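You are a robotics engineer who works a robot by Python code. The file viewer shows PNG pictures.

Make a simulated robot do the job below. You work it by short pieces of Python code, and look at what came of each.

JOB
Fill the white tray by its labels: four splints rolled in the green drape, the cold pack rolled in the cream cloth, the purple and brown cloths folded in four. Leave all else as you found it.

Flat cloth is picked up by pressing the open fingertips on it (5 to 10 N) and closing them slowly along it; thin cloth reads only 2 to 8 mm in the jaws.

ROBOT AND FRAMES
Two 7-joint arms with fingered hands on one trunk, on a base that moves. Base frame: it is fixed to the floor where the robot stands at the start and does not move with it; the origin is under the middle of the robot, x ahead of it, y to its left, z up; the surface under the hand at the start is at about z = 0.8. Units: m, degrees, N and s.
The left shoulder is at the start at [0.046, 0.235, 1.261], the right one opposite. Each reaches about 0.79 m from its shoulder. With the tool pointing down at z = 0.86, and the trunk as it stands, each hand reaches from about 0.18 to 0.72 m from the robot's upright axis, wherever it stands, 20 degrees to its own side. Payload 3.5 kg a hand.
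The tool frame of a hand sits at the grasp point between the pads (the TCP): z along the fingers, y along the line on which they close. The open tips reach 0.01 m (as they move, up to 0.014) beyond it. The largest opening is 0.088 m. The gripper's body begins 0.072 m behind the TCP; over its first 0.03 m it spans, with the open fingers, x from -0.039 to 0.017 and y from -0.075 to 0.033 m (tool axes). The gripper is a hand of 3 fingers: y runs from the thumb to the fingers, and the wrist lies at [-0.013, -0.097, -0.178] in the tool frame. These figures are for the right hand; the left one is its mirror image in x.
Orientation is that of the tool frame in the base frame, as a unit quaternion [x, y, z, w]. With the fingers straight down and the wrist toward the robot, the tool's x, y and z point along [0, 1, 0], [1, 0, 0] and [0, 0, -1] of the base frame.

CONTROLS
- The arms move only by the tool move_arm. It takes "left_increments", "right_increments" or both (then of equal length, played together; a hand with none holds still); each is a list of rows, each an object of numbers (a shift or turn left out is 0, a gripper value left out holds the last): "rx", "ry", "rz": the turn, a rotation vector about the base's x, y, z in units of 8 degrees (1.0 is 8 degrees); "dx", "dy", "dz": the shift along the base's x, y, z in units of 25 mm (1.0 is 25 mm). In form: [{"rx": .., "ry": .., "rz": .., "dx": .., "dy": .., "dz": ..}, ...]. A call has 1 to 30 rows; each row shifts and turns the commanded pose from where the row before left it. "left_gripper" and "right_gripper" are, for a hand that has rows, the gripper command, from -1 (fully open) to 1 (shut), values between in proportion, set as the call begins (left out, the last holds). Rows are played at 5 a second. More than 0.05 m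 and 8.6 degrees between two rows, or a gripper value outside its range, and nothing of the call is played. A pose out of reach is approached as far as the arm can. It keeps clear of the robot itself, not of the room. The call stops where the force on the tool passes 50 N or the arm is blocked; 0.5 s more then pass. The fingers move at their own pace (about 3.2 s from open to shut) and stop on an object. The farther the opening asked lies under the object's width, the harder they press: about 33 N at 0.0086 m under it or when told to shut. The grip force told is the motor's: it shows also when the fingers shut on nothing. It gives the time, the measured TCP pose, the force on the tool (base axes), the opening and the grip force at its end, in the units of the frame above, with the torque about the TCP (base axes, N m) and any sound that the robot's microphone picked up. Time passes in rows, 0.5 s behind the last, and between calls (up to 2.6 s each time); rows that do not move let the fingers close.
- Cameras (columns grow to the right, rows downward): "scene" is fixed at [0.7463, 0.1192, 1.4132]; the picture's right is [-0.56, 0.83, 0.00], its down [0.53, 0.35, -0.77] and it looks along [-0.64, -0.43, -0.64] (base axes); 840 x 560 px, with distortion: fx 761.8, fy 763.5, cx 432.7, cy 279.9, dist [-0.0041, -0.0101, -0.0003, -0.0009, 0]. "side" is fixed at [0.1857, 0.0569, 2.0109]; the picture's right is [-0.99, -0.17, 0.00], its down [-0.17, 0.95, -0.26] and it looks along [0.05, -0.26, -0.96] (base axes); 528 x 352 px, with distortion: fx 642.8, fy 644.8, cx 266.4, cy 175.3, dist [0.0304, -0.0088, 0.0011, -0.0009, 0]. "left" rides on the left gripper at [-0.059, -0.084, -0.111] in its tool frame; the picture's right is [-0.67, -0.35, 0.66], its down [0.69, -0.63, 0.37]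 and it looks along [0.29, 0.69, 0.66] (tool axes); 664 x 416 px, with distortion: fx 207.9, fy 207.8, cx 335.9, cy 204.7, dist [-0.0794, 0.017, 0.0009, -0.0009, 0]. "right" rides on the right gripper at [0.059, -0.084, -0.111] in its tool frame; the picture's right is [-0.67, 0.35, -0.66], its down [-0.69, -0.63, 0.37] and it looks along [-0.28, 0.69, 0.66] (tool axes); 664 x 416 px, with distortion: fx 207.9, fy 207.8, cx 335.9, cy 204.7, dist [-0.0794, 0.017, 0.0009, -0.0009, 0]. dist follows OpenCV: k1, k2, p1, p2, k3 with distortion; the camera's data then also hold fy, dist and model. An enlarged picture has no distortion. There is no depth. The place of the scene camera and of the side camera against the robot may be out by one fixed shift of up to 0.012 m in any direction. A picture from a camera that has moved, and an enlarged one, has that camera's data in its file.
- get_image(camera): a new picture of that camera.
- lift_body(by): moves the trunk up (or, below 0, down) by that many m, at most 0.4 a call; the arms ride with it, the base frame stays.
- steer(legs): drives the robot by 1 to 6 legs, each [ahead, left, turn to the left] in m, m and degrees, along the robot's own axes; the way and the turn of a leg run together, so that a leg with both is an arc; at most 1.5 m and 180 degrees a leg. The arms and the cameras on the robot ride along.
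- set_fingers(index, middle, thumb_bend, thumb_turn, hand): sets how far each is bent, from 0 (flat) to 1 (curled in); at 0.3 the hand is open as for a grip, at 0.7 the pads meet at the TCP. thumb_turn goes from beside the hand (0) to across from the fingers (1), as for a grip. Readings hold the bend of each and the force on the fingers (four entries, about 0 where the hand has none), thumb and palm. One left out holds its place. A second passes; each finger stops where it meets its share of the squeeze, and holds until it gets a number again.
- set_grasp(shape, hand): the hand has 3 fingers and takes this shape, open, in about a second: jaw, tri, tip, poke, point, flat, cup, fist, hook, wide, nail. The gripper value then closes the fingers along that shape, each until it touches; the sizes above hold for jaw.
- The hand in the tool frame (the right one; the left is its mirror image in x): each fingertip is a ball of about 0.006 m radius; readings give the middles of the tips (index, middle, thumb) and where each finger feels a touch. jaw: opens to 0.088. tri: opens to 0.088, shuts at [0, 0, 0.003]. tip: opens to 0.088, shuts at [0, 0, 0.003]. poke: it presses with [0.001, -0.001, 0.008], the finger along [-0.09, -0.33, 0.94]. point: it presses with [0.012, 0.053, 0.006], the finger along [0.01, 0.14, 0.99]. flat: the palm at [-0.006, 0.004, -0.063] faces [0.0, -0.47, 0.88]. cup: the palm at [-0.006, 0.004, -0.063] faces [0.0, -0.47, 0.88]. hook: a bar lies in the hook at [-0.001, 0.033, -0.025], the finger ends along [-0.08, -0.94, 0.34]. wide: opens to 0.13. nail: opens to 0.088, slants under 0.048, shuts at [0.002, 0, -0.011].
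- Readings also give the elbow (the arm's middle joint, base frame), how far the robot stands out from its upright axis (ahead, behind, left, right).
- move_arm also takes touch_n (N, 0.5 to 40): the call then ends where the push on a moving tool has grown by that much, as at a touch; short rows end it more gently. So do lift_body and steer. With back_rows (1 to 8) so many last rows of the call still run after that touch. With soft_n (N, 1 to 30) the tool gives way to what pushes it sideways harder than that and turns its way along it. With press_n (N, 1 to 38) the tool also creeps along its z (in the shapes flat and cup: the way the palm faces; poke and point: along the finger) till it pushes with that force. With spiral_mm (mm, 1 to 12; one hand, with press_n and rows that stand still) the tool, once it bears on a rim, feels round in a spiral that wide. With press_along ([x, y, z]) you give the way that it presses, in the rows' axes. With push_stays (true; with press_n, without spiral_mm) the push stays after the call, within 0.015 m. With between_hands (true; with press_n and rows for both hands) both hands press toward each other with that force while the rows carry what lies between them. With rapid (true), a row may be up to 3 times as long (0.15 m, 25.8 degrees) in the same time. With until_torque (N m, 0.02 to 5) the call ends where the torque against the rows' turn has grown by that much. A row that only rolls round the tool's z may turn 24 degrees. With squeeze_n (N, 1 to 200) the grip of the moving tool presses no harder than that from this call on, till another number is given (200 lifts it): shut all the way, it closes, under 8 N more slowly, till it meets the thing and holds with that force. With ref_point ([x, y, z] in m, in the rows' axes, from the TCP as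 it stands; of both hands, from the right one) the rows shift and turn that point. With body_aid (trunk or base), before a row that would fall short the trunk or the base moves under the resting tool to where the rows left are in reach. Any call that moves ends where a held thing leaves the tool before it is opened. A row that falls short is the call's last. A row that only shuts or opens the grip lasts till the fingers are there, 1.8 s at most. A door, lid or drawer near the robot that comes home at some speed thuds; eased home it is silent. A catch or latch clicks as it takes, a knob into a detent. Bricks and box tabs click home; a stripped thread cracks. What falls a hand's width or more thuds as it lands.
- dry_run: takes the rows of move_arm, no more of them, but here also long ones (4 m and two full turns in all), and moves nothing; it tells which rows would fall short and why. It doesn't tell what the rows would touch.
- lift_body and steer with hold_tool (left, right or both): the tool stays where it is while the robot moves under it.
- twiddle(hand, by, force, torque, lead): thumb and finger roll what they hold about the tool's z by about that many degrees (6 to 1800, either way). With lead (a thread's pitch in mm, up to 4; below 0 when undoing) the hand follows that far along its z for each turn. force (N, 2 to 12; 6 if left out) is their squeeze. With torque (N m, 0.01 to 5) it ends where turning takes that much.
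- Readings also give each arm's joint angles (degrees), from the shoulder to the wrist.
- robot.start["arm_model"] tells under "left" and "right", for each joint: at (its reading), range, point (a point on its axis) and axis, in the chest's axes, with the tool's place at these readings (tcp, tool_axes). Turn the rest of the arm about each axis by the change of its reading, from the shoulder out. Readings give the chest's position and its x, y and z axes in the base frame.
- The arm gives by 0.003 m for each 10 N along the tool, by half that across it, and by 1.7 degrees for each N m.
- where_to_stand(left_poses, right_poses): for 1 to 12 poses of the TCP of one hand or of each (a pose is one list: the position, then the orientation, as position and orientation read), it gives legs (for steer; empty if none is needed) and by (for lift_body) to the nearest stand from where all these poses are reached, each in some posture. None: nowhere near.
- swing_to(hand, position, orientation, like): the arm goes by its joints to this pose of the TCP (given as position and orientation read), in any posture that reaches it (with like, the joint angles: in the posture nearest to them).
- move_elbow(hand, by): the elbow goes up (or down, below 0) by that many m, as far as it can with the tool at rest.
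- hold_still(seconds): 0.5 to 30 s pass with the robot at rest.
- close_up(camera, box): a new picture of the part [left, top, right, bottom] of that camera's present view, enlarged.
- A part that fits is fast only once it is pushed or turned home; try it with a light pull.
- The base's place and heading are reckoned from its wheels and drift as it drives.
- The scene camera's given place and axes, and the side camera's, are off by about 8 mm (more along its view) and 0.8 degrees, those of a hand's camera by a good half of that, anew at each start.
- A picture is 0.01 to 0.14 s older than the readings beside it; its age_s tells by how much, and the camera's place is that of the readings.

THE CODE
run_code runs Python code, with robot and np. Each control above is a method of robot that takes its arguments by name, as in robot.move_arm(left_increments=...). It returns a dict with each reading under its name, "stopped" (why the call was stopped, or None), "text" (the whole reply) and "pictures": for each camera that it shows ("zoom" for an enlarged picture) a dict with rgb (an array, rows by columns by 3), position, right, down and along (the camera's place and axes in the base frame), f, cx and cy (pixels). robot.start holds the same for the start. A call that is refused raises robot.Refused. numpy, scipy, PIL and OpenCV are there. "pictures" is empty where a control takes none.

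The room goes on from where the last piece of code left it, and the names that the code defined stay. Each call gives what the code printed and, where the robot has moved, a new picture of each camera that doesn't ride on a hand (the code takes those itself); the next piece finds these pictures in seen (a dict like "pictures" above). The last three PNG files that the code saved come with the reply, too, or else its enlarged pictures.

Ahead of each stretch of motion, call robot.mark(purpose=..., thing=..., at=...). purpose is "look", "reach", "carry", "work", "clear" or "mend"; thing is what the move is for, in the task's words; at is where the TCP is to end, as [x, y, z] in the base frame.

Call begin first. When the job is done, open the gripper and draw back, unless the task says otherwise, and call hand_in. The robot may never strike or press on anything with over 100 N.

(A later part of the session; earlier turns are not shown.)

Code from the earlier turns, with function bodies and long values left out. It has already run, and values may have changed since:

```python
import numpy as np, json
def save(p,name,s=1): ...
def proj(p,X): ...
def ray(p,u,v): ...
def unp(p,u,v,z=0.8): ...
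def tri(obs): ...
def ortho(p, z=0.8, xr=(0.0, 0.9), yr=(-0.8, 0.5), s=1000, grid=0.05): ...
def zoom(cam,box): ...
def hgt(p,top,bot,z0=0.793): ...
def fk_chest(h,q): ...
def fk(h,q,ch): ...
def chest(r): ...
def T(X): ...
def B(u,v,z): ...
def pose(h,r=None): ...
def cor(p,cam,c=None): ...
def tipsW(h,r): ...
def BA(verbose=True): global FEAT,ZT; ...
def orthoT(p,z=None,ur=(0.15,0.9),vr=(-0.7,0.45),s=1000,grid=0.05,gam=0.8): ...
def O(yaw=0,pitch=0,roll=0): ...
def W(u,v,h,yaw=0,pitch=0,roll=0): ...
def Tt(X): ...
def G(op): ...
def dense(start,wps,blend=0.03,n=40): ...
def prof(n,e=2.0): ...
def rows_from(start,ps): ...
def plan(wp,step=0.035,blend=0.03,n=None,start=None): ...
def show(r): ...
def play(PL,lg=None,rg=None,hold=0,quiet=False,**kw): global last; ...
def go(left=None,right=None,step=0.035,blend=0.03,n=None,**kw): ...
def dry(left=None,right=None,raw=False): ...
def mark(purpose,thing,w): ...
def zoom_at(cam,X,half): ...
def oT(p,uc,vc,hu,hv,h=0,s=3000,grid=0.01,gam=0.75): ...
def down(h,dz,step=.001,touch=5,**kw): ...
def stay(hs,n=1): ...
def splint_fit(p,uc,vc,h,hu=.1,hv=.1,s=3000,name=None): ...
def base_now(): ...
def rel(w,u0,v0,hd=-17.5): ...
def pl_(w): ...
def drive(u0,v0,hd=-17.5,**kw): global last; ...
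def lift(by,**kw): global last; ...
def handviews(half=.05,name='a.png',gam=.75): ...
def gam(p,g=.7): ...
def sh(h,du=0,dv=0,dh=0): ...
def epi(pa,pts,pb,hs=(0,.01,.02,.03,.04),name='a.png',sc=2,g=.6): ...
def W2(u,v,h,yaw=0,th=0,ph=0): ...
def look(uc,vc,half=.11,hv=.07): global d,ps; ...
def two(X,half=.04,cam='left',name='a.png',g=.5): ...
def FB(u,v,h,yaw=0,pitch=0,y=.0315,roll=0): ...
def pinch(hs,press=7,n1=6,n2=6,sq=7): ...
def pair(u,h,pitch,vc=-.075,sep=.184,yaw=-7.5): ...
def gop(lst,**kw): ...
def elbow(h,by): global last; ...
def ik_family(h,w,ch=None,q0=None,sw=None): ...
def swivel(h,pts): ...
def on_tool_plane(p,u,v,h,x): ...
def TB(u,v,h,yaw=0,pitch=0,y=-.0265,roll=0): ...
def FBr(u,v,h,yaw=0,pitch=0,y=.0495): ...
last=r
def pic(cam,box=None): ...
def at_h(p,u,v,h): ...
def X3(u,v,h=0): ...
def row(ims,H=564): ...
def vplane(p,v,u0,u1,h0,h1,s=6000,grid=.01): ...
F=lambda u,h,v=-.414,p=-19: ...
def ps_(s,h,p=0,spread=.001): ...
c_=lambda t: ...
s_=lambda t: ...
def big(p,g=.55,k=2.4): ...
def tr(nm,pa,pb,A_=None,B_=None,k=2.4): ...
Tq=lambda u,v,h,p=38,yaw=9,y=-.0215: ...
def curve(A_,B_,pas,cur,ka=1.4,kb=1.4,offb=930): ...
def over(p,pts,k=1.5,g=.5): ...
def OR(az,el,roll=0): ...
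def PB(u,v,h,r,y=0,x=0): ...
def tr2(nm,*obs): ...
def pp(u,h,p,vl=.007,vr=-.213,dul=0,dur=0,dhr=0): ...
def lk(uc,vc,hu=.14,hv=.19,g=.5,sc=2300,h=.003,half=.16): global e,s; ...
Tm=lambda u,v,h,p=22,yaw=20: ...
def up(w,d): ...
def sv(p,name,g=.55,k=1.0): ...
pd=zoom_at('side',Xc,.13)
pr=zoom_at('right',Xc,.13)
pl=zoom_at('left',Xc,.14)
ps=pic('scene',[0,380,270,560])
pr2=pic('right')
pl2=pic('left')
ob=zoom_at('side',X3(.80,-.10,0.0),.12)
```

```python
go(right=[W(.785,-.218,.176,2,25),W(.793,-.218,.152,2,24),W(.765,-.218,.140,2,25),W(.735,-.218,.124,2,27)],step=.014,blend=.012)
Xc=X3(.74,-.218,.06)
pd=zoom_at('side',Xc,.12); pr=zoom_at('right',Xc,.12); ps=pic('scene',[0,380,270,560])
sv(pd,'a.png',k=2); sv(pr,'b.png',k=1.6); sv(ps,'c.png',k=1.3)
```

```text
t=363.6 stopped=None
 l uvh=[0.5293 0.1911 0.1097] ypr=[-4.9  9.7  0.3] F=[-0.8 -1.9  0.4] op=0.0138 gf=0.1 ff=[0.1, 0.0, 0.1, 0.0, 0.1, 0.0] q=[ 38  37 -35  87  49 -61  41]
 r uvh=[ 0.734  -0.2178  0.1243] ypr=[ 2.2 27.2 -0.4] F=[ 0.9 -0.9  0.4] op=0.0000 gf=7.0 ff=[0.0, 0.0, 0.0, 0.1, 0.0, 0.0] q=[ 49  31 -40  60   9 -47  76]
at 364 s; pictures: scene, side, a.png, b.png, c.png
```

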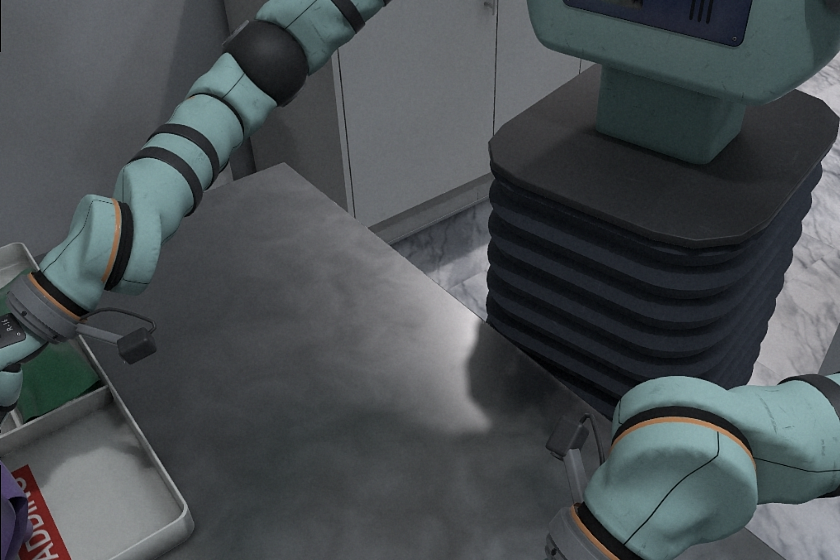

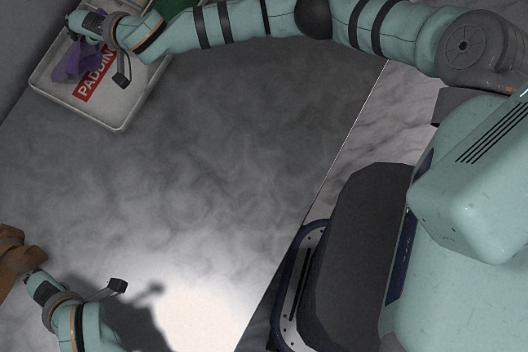

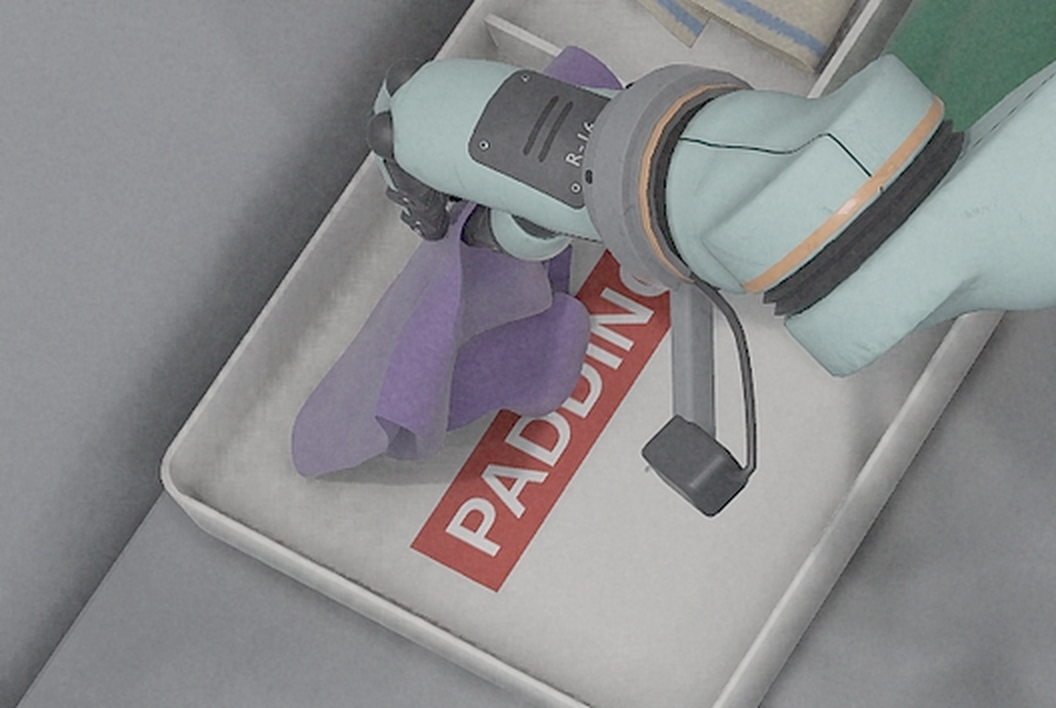

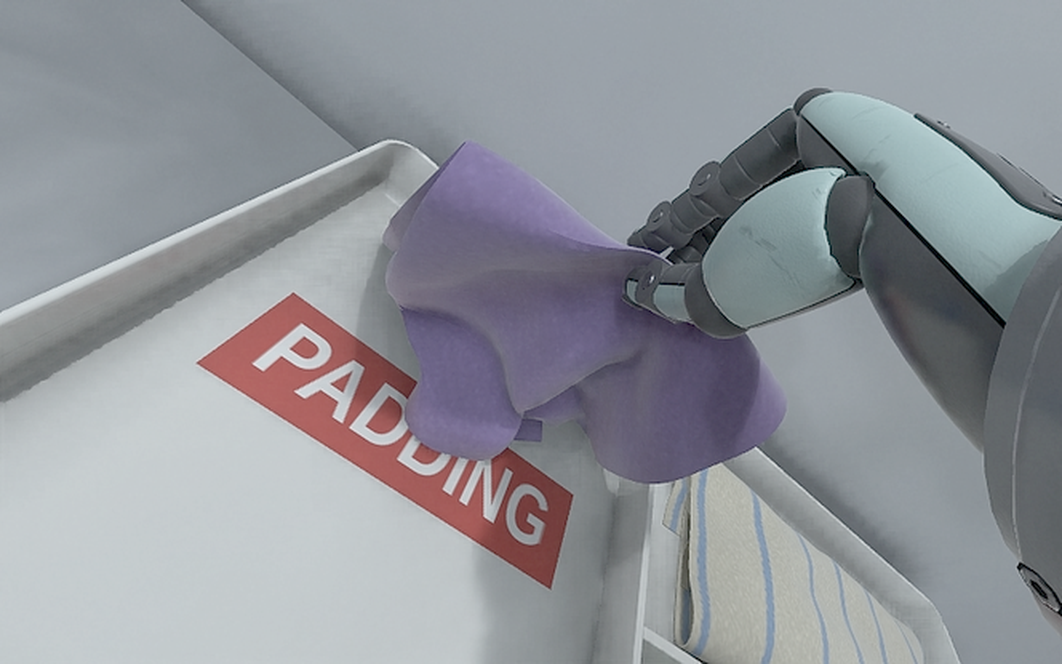

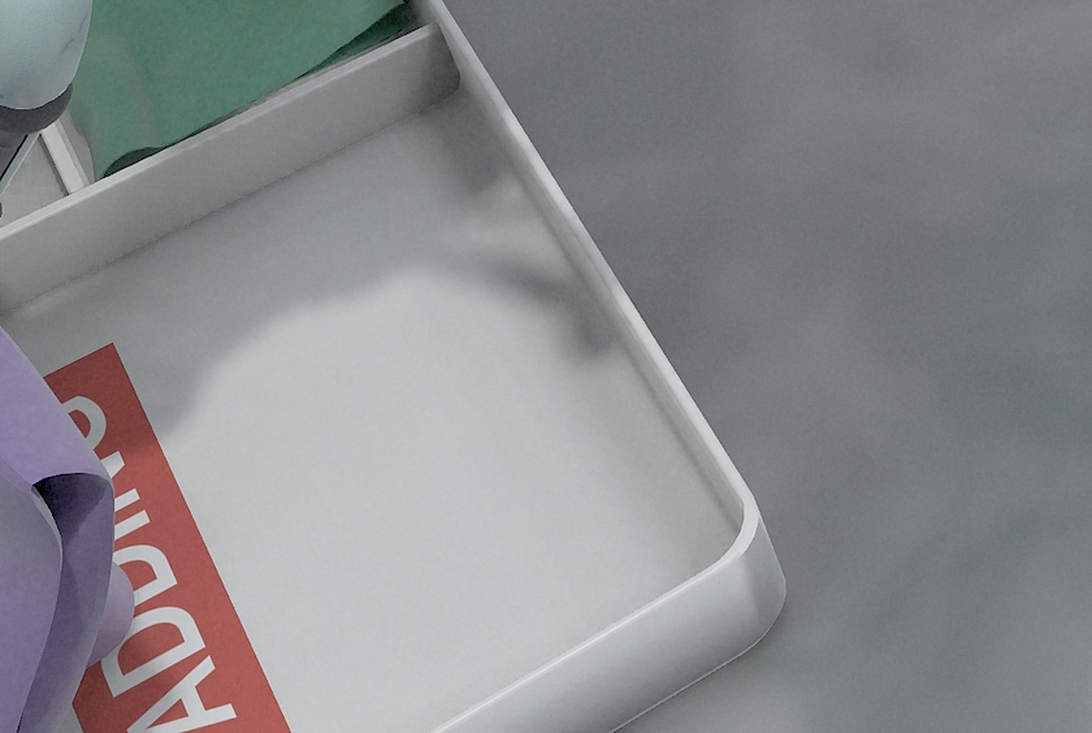

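```python
print(Tt(np.array(last['left_elbow'])),Tt(np.array(last['right_elbow'])))
lay=[W(.59,-.218,.150,2,4),W(.64,-.218,.135,2,4),W(.68,-.218,.11,2,5),W(.715,-.218,.075,2,7),W(.74,-.218,.04,2,9),W(.755,-.218,.022,2,10),W(.775,-.218,.032,2,14),W(.775,-.218,.08,2,18)]
for d in (.12,.15):
    t=dry(right=[up(w,d) for w in [W(.73,-.218,.19,2,15),W(.555,-.218,.18,2,4)]+lay])
```

```text
[0.13237448 0.31031213 0.2589    ] [ 0.32563332 -0.39208279  0.28      ]
every row is in reach
right fingertips at the last pose, as now bent (base frame): [[0.675, -0.434, 0.999], [0.671, -0.448, 0.999], [0.662, -0.438, 0.995]]
every row is in reach
right fingertips at the last pose, as now bent (base frame): [[0.675, -0.434, 1.029], [0.671, -0.448, 1.029], [0.662, -0.438, 1.025]]
at 364 s; pictures: scene, side
```

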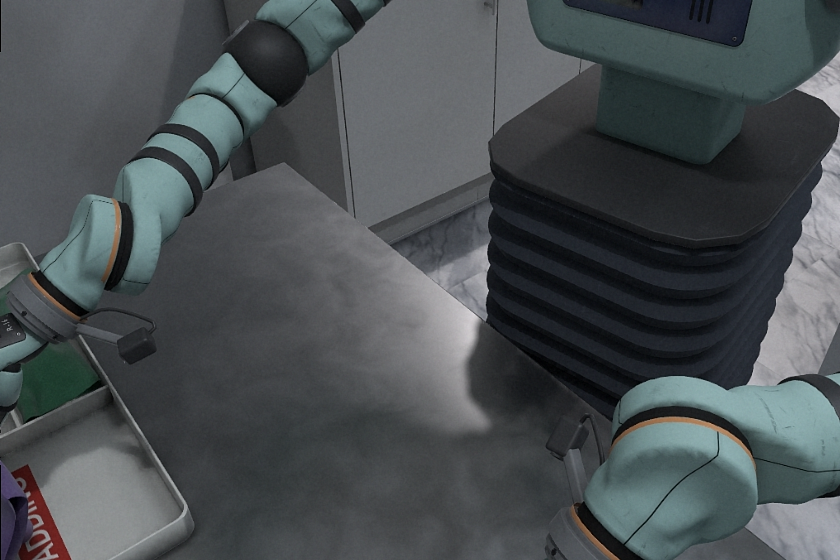

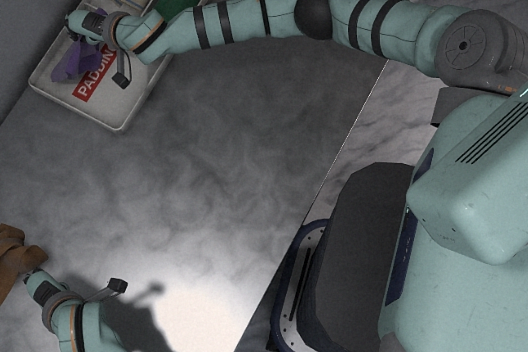

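```python
mark('mend','purple cloth',W(.555,-.218,.18,2,4))
go(right=[W(.725,-.218,.185,2,18),W(.555,-.218,.182,2,4)],step=.028,blend=.025,quiet=True)
lift(-.12,hold_tool='both')
print(Tt(np.array(last['left_elbow'])),Tt(np.array(last['right_elbow'])),last['chest position'],last['chest axes'])
Xc=X3(.555,-.218,.10)
pd=zoom_at('side',Xc,.13); pr=zoom_at('right',Xc,.13); ps=zoom_at('scene',Xc,.13)
sv(pd,'a.png',k=2); sv(pr,'b.png',k=1.6); sv(ps,'c.png',k=1.3)
```

```text
t=368.6 stopped=None
 l uvh=[0.529  0.1907 0.1112] ypr=[-5.   9.8  0.4] F=[-2.9 -2.5  1.9] op=0.0138 gf=0.1 ff=[0.0, 0.0, 0.0, 0.0, 0.1, 0.1] q=[ 49  48 -27 107  65 -86  56]
 r uvh=[ 0.5548 -0.218   0.1833] ypr=[ 2.   4.  -0.2] F=[-0.3 -0.4 -0.5] op=0.0000 gf=7.2 ff=[0.1, 0.1, 0.0, 0.1, 0.0, 0.0] q=[  55   48  -22  120   87 -136  107]
[-0.0206, -0.1065, 1.1209] [[0.9799, -0.096, -0.1751], [0.0975, 0.9952, 0.0], [0.1743, -0.0171, 0.9845]] [-0.199, 0.256] [0.266, 0.287, 0.976] [0.2039, -0.547, 1.002]
[0.17038614 0.35270451 0.1749    ] [ 0.36194896 -0.46136926  0.2009    ] [-0.0206, -0.1065, 1.1209] [[0.9799, -0.096, -0.1751], [0.0975, 0.9952, 0.0], [0.1743, -0.0171, 0.9845]]
at 369 s; pictures: scene, side, a.png, b.png, c.png
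```

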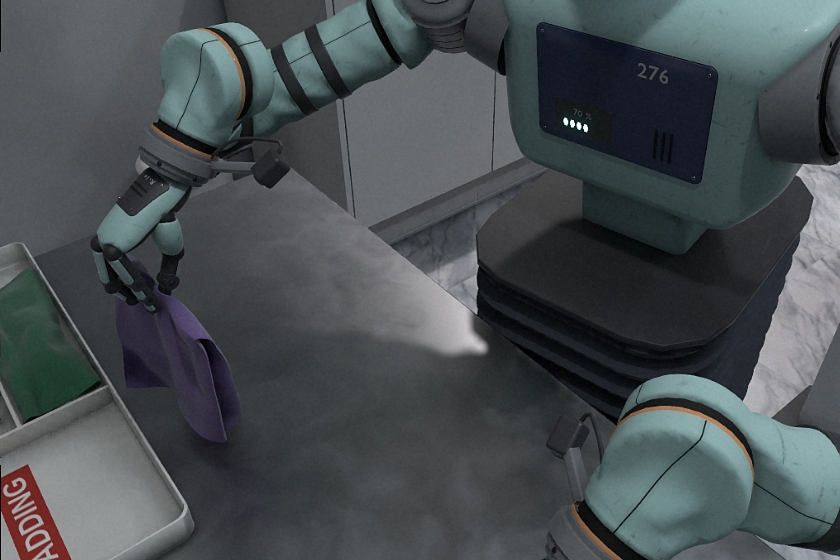

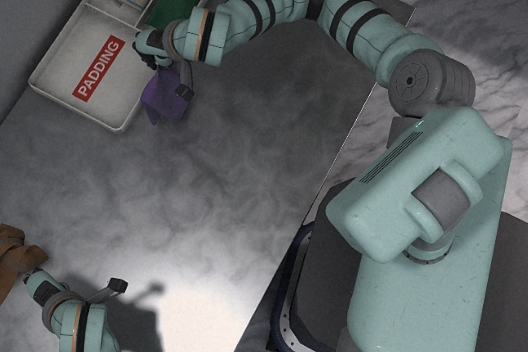

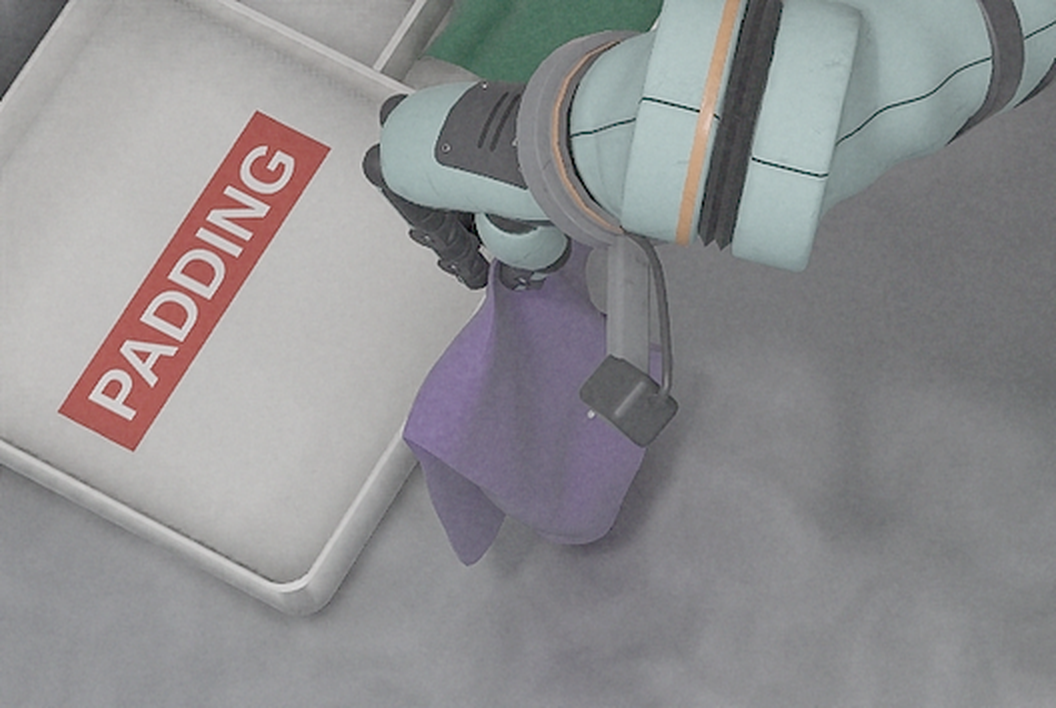

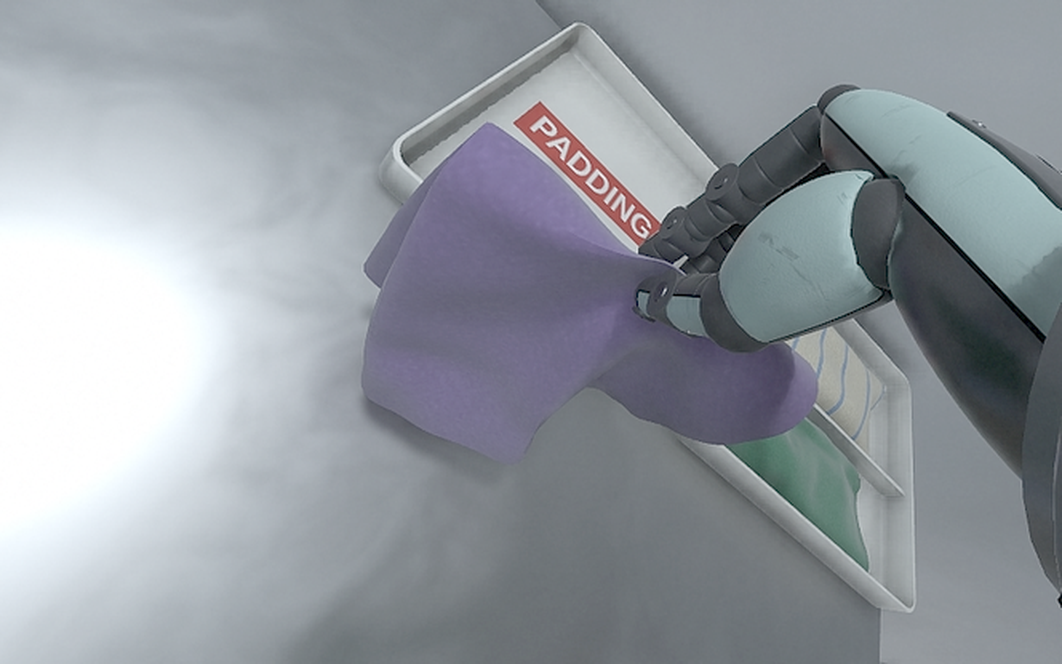

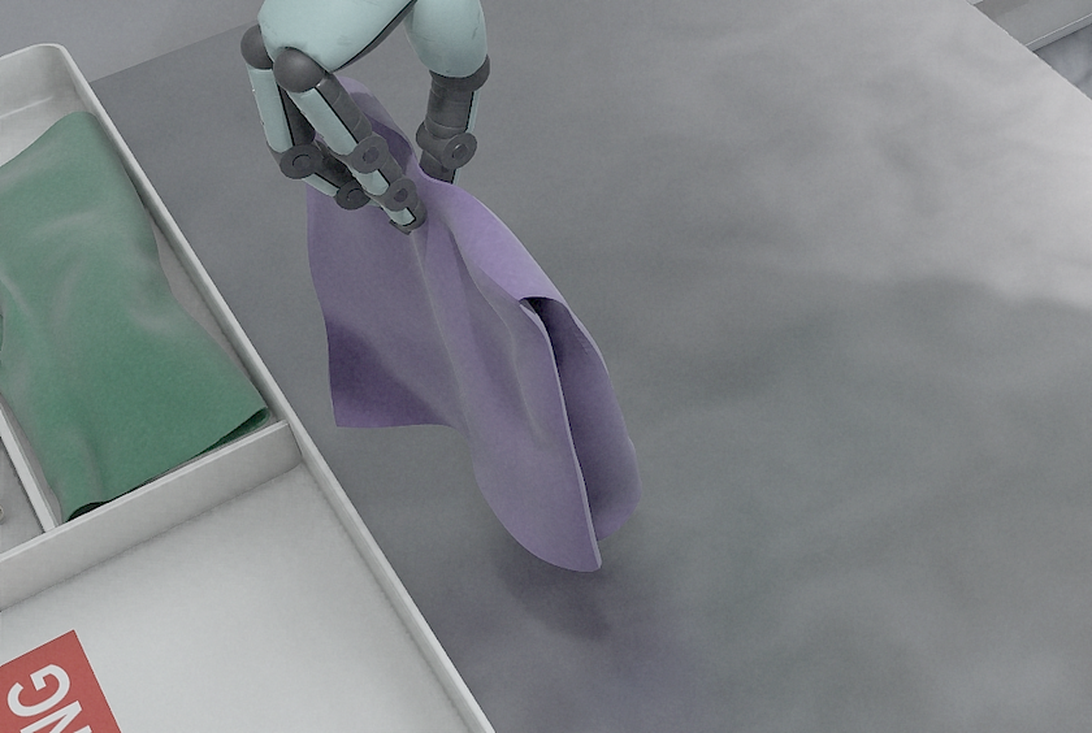

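```python
def ray(p,k,x,y):
    d=np.array(p['along'])+np.array(p['right'])*(x/k-p['cx'])/p['f']+np.array(p['down'])*(y/k-p['cy'])/p['f']
    o=Tt(np.array(p['position'])); e=Tt(np.array(p['position'])+d)
    return o,e-o
def at_v(p,k,x,y,v):
    o,d=ray(p,k,x,y); return o+d*(v-o[1])/d[1]
for nm,xy in [('tip',(336,427)),('fold up',(328,325)),('fold low',(450,425))]:
    print(nm,[at_v(ps,1.3,*xy,v).round(3) for v in (-.25,-.265,-.28,-.295)])
tr2('finger low left',(pd,2,470,566),(ps,1.3,598,568))
tr2('thumb low left',(pd,2,605,535),(ps,1.3,636,505))
tr2('crest left',(pd,2,403,438),(ps,1.3,521,298))
pl=pic('left'); sv(pl,'a.png',k=2)
```

```text
tip [array([ 0.599, -0.25 ,  0.072]), array([ 0.598, -0.265,  0.059]), array([ 0.596, -0.28 ,  0.045]), array([ 0.594, -0.295,  0.031])]
fold up [array([ 0.589, -0.25 ,  0.118]), array([ 0.587, -0.265,  0.106]), array([ 0.585, -0.28 ,  0.093]), array([ 0.583, -0.295,  0.08 ])]
fold low [array([ 0.562, -0.25 ,  0.047]), array([ 0.559, -0.265,  0.033]), array([ 0.556, -0.28 ,  0.018]), array([ 0.553, -0.295,  0.004])]
Traceback (most recent call last):
  File "code172", line 9, in <module>
    tr2('finger low left',(pd,2,470,566),(ps,1.3,598,568))
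    ~~~^^^^^^^^^^^^^^^^^^^^^^^^^^^^^^^^^^^^^^^^^^^^^^^^^^^
  File "code146", line 3, in tr2
    X,res=tri([(p,x/k,y/k) for p,k,x,y in obs]);print(nm,Tt(X).round(4),res);return Tt(X)
          ~~~^^^^^^^^^^^^^^^^^^^^^^^^^^^^^^^^^^
  File "code2", line 32, in tri
    d=ray(p,u,v);M=np.eye(3)-np.outer(d,d);A+=M;b+=M@p['position']
TypeError: ray() missing 1 required positional argument: 'y'
at 369 s; pictures: none, as the robot has not moved
```

```python
import cv2
def ray(p,u,v):
    f=p['f']; fy=p.get('fy',f) or f
    if p.get('dist') is not None and np.any(np.array(p['dist'])!=0):
        K=np.array([[f,0,p['cx']],[0,fy,p['cy']],[0,0,1.]])
        x,y=cv2.undistortPointsIter(np.array([[[u,v]]],float),K,np.array(p['dist'],float),None,None,(cv2.TERM_CRITERIA_COUNT|cv2.TERM_CRITERIA_EPS,100,1e-9))[0,0]
    else: x,y=(u-p['cx'])/f,(v-p['cy'])/fy
    d=np.array(p['along'])+np.array(p['right'])*x+np.array(p['down'])*y
    return d/np.linalg.norm(d)
def at_v(p,k,x,y,v):
    o=Tt(np.array(p['position'])); d=Tt(np.array(p['position'])+ray(p,x/k,y/k))-o
    return o+d*(v-o[1])/d[1]
def at_u(p,k,x,y,u):
    o=Tt(np.array(p['position'])); d=Tt(np.array(p['position'])+ray(p,x/k,y/k))-o
    return o+d*(u-o[0])/d[0]
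pl=pic('left'); print([k for k in pl.keys()]); print(ray(pl,30,30))
print(at_h(pd,58/2,411/2,.004))
tr2('finger low left',(pd,2,470,566),(ps,1.3,598,568))
tr2('thumb low left',(pd,2,605,535),(ps,1.3,636,505))
tr2('crest left',(pd,2,403,438),(ps,1.3,521,298))
sv(pl,'a.png',k=2)
```

```text
['position', 'right', 'down', 'along', 'f', 'cx', 'cy', 'fy', 'dist', 'model', 'age_s', 'rgb']
[ 0.87707954 -0.00246931  0.48033883]
[ 0.7419666 -0.1393759  0.004    ]
finger low left [ 0.5494 -0.1498  0.049 ] [0. 0.]
thumb low left [ 0.5185 -0.1912  0.0222] [0.0001 0.0001]
crest left [ 0.5487 -0.1487  0.1817] [0.0002 0.0002]
at 369 s; pictures: a.png
```

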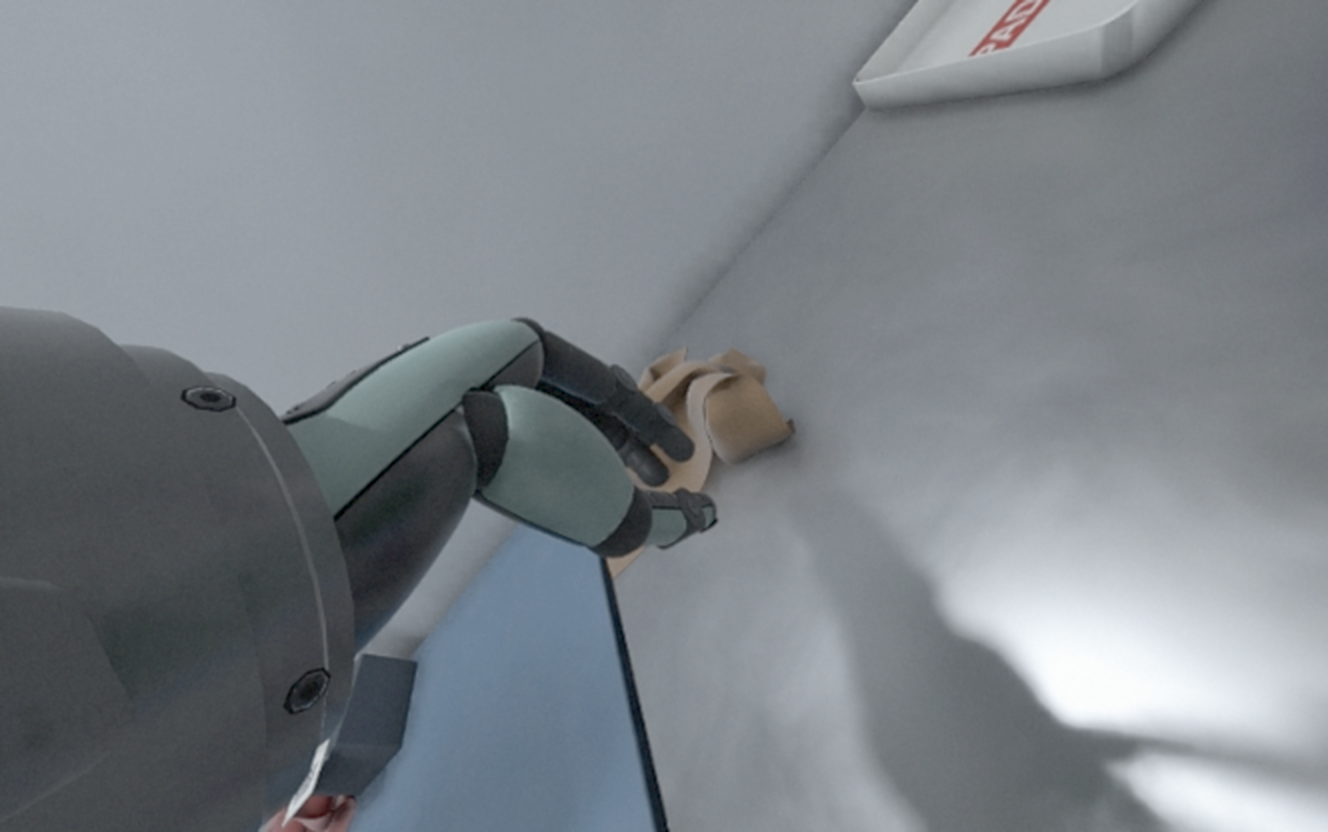

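```python
mark('carry','purple cloth',W(.755,-.218,.022,2,8))
path=[W(.548,-.218,.145,2,2),W(.575,-.218,.134,2,0),W(.62,-.218,.122,2,-2),W(.665,-.218,.102,2,-3)]
t=dry(right=path+[W(.71,-.218,.07,2,-4),W(.755,-.218,.022,2,-5),W(.775,-.218,.03,2,0)])
t2=dry(right=path)
if 'every row' in t2['text']:
    go(right=path,step=.014,blend=.012)
Xc=X3(.63,-.218,.05)
pd=zoom_at('side',Xc,.13); pr=zoom_at('right',Xc,.13); ps=zoom_at('scene',Xc,.13)
sv(pd,'a.png',k=2); sv(pr,'b.png',k=1.6); sv(ps,'c.png',k=1.3)
```

```text
every row is in reach
right fingertips at the last pose, as now bent (base frame): [[0.674, -0.434, 0.827], [0.67, -0.448, 0.827], [0.661, -0.437, 0.827]]
every row is in reach
right fingertips at the last pose, as now bent (base frame): [[0.569, -0.401, 0.899], [0.565, -0.415, 0.899], [0.556, -0.404, 0.899]]
t=372.3 stopped=None
 l uvh=[0.5292 0.1909 0.1099] ypr=[-4.9  9.7  0.3] F=[-2.6 -2.1  2. ] op=0.0138 gf=0.0 ff=[0.0, 0.1, 0.0, 0.0, 0.0, 0.0] q=[ 49  48 -27 107  65 -86  56]
 r uvh=[ 0.6652 -0.2179  0.1011] ypr=[ 2.1 -3.2  0.3] F=[-0.9  1.3  0.7] op=0.0000 gf=7.3 ff=[0.0, 0.0, 0.0, 0.1, 0.0, 0.1] q=[  58   39  -23   86   66 -108   74]
at 372 s; pictures: scene, side, a.png, b.png, c.png
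```

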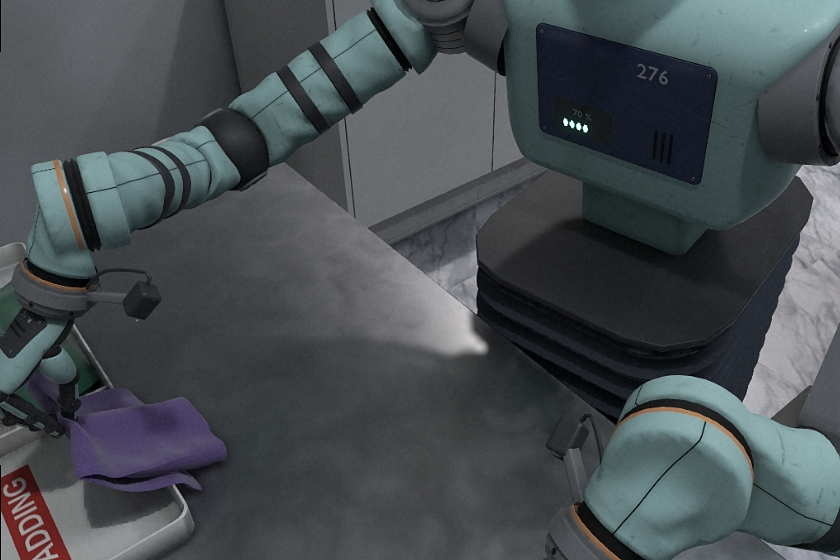

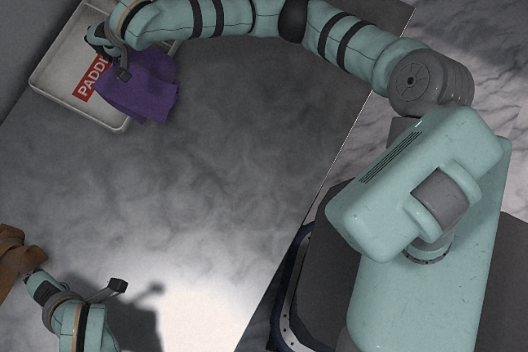

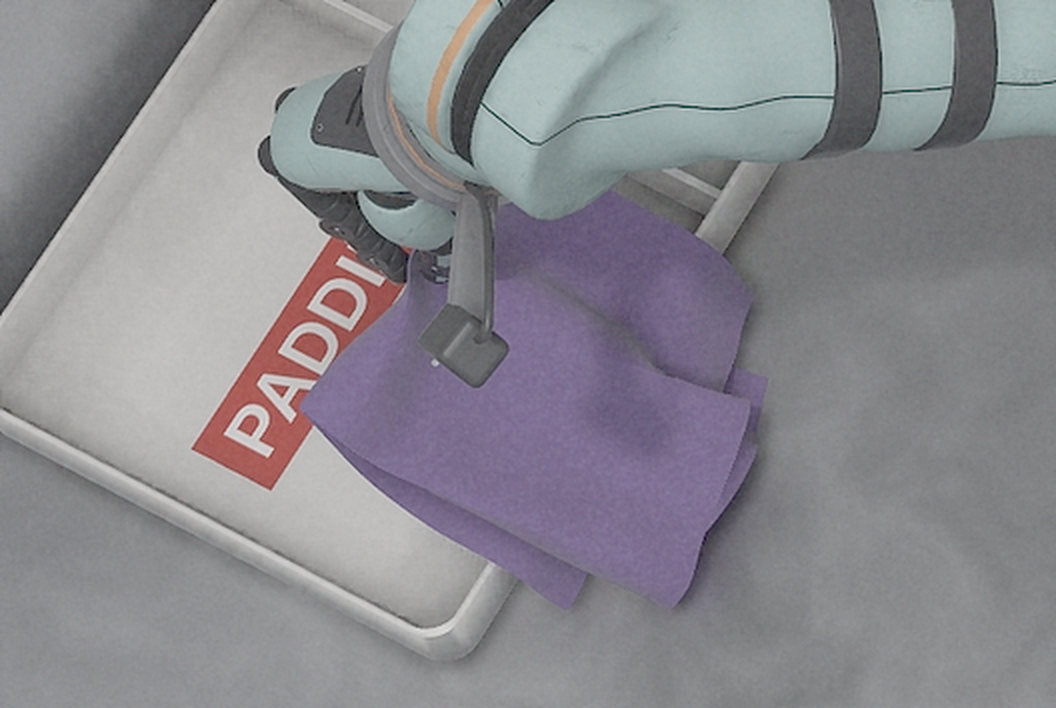

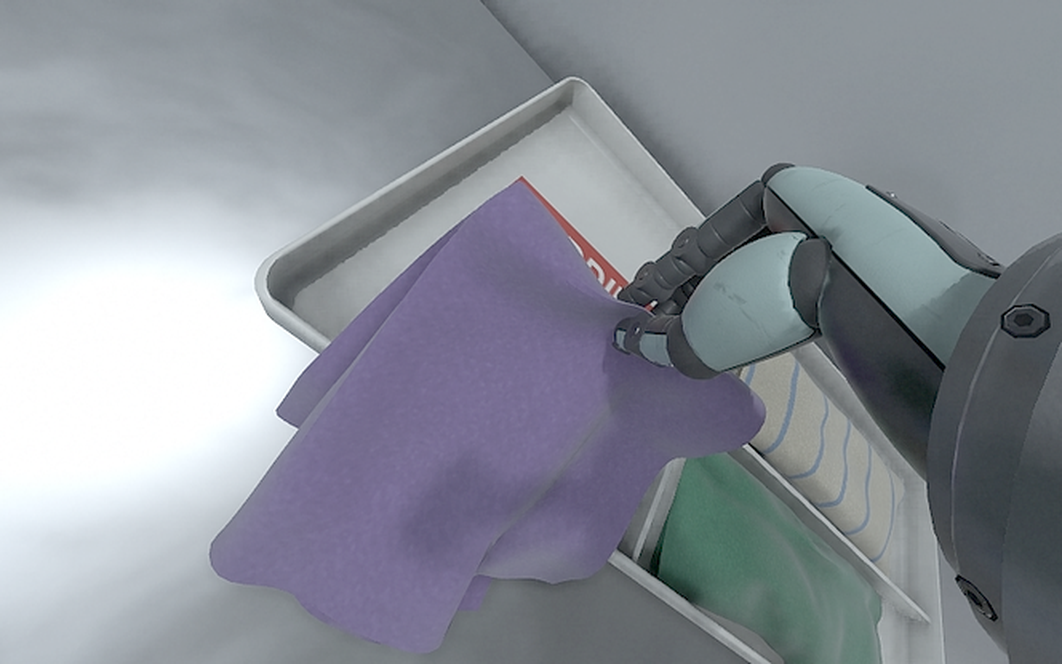

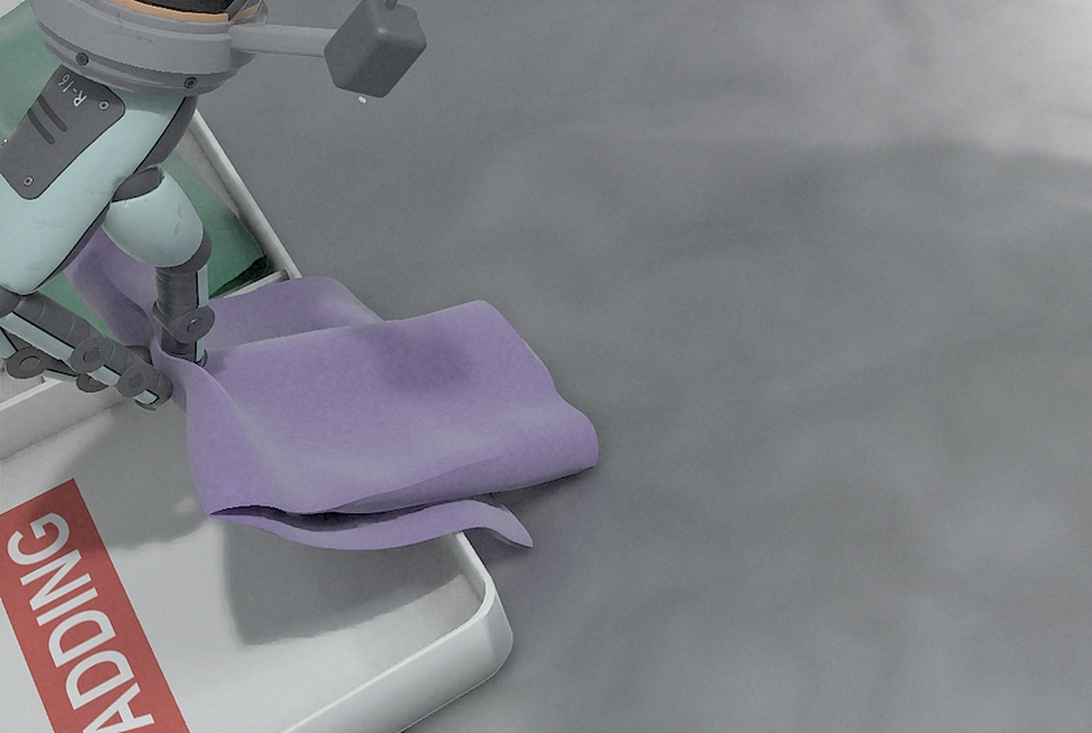

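```python
path=[W(.71,-.218,.070,2,-3),W(.745,-.218,.042,2,-2),W(.766,-.218,.024,2,0)]
t2=dry(right=path)
if 'every row' in t2['text']:
    go(right=path,step=.014,blend=.012)
Xc=X3(.71,-.218,.02)
pd=zoom_at('side',Xc,.13); pr=zoom_at('right',Xc,.13); ps=pic('scene',[0,380,270,560])
sv(pd,'a.png',k=2); sv(pr,'b.png',k=1.6); sv(ps,'c.png',k=1.3)
```

```text
every row is in reach
right fingertips at the last pose, as now bent (base frame): [[0.665, -0.431, 0.821], [0.661, -0.445, 0.822], [0.652, -0.435, 0.821]]
t=375.2 stopped=None
 l uvh=[0.5292 0.1911 0.1098] ypr=[-4.9  9.7  0.3] F=[-2.5 -2.1  2. ] op=0.0138 gf=0.1 ff=[0.0, 0.0, 0.0, 0.1, 0.0, 0.0] q=[ 49  48 -27 107  65 -86  56]
 r uvh=[ 0.767  -0.2178  0.0236] ypr=[ 2.1 -0.3 -0. ] F=[-0.5 -0.2  0.1] op=0.0000 gf=6.9 ff=[0.0, 0.1, 0.0, 0.1, 0.0, 0.0] q=[ 70  29 -29  42  50 -70  47]
at 375 s; pictures: scene, side, a.png, b.png, c.png
```

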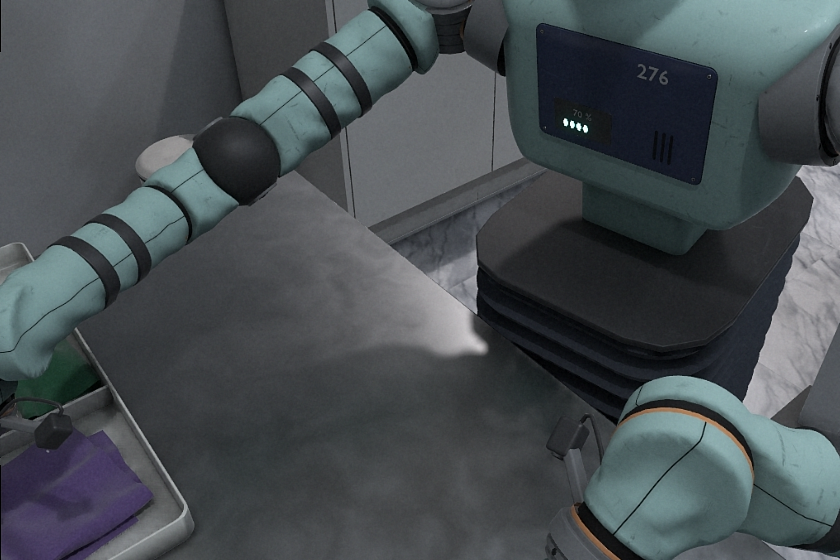

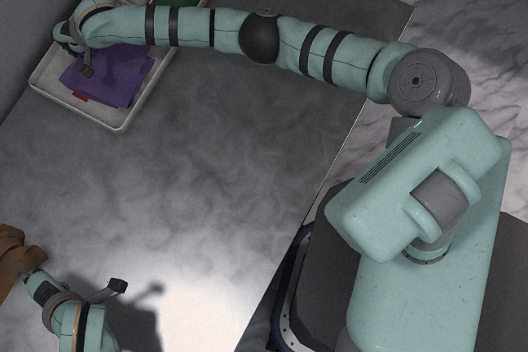

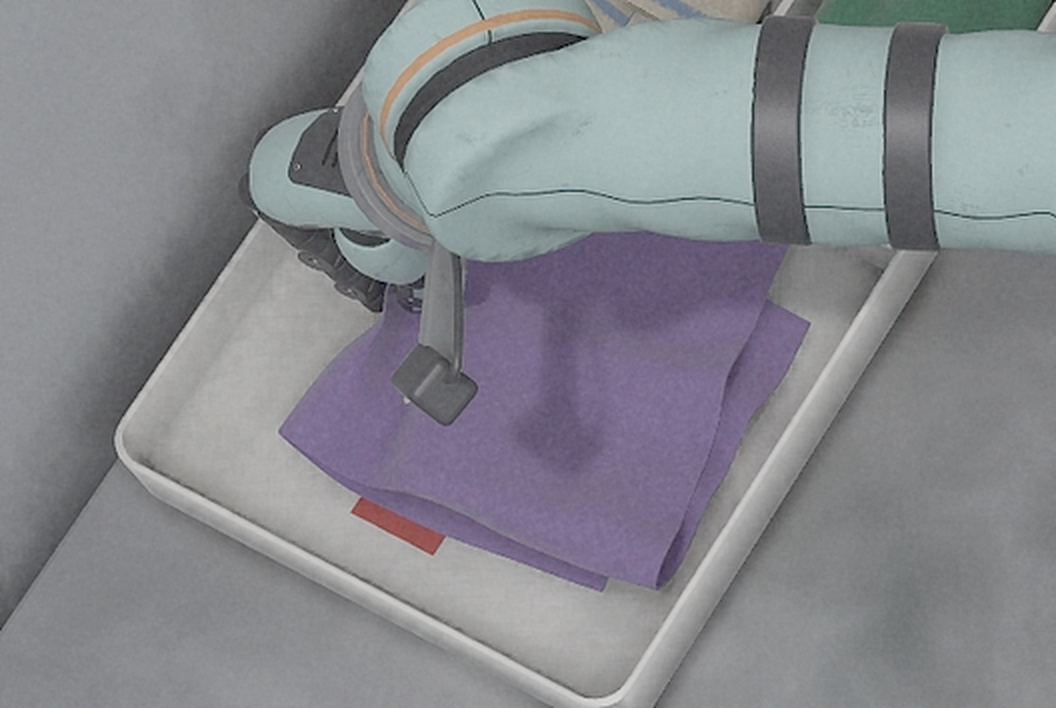

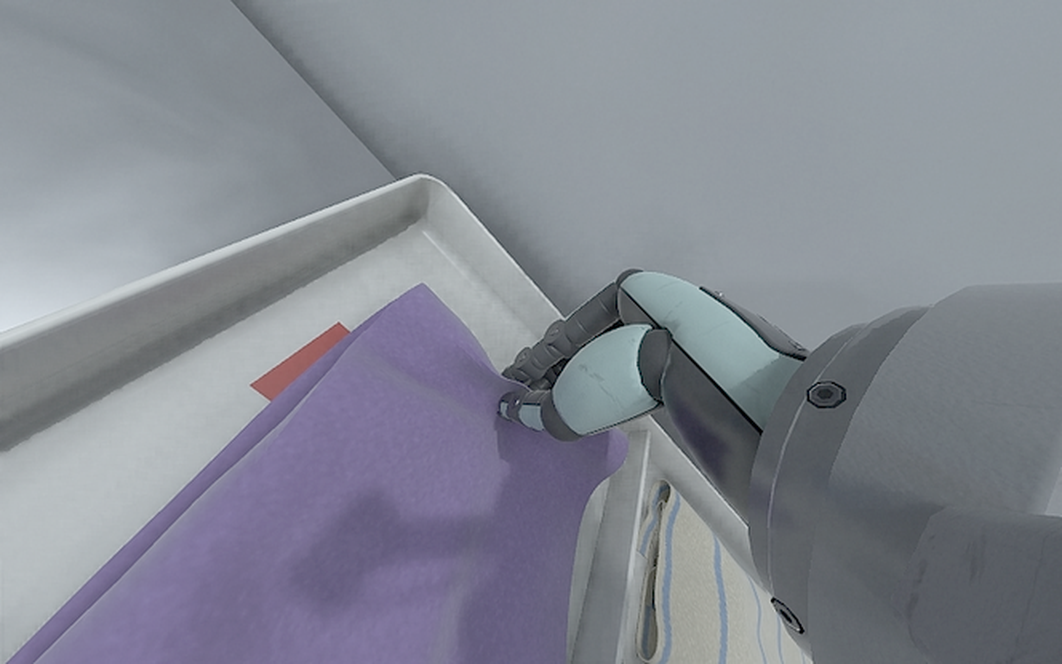

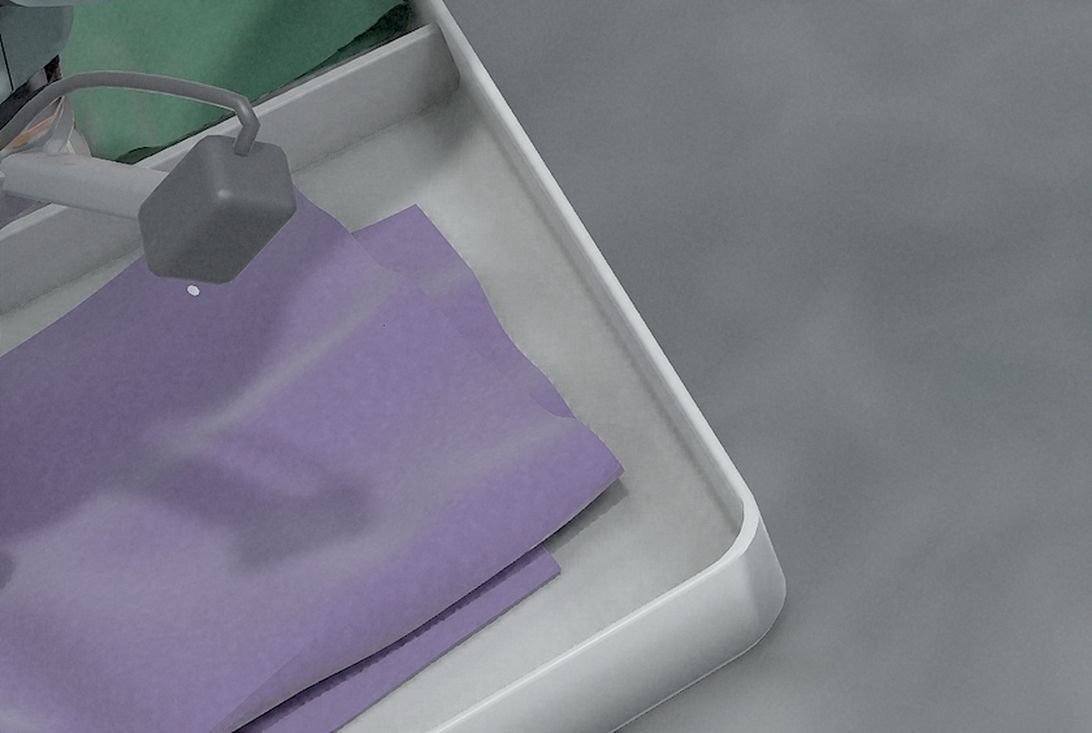

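```python
mark('clear','purple cloth',W(.60,-.17,.17,8,8))
play({'right':[W(.768,-.218,.021,2,0),W(.770,-.218,.020,2,0),W(.771,-.218,.020,2,1),W(.772,-.218,.021,2,2),W(.774,-.218,.023,2,3),W(.776,-.218,.027,2,4)]},rg=G(.020),quiet=True)
path=[W(.776,-.218,.05,2,7),W(.76,-.218,.085,2,9),W(.60,-.17,.17,8,8)]
t2=dry(right=path)
if 'every row' in t2['text']:
    go(right=path,step=.025,blend=.015)
Xc=X3(.71,-.218,.01)
pd=zoom_at('side',Xc,.13); pr=zoom_at('right',Xc,.13); ps=pic('scene',[0,380,270,560])
sv(pd,'a.png',k=2); sv(pr,'b.png',k=1.6); sv(ps,'c.png',k=1.3)
```

```text
every row is in reach
right fingertips at the last pose, as now bent (base frame): [[0.535, -0.338, 0.971], [0.533, -0.352, 0.971], [0.502, -0.338, 0.967]]
t=379.4 stopped=None
 l uvh=[0.5292 0.1909 0.1098] ypr=[-4.9  9.7  0.3] F=[-2.4 -2.1  2. ] op=0.0138 gf=0.0 ff=[0.0, 0.0, 0.0, 0.0, 0.0, 0.0] q=[ 49  48 -27 107  65 -86  56]
 r uvh=[ 0.5994 -0.17    0.1702] ypr=[ 8.2  8.6 -0.1] F=[ 0.6  0.8 -0.1] op=0.0211 gf=0.1 ff=[0.1, 0.0, 0.0, 0.0, 0.0, 0.0] q=[  56   39  -23  110   68 -121   87]
at 379 s; pictures: scene, side, a.png, b.png, c.png
```

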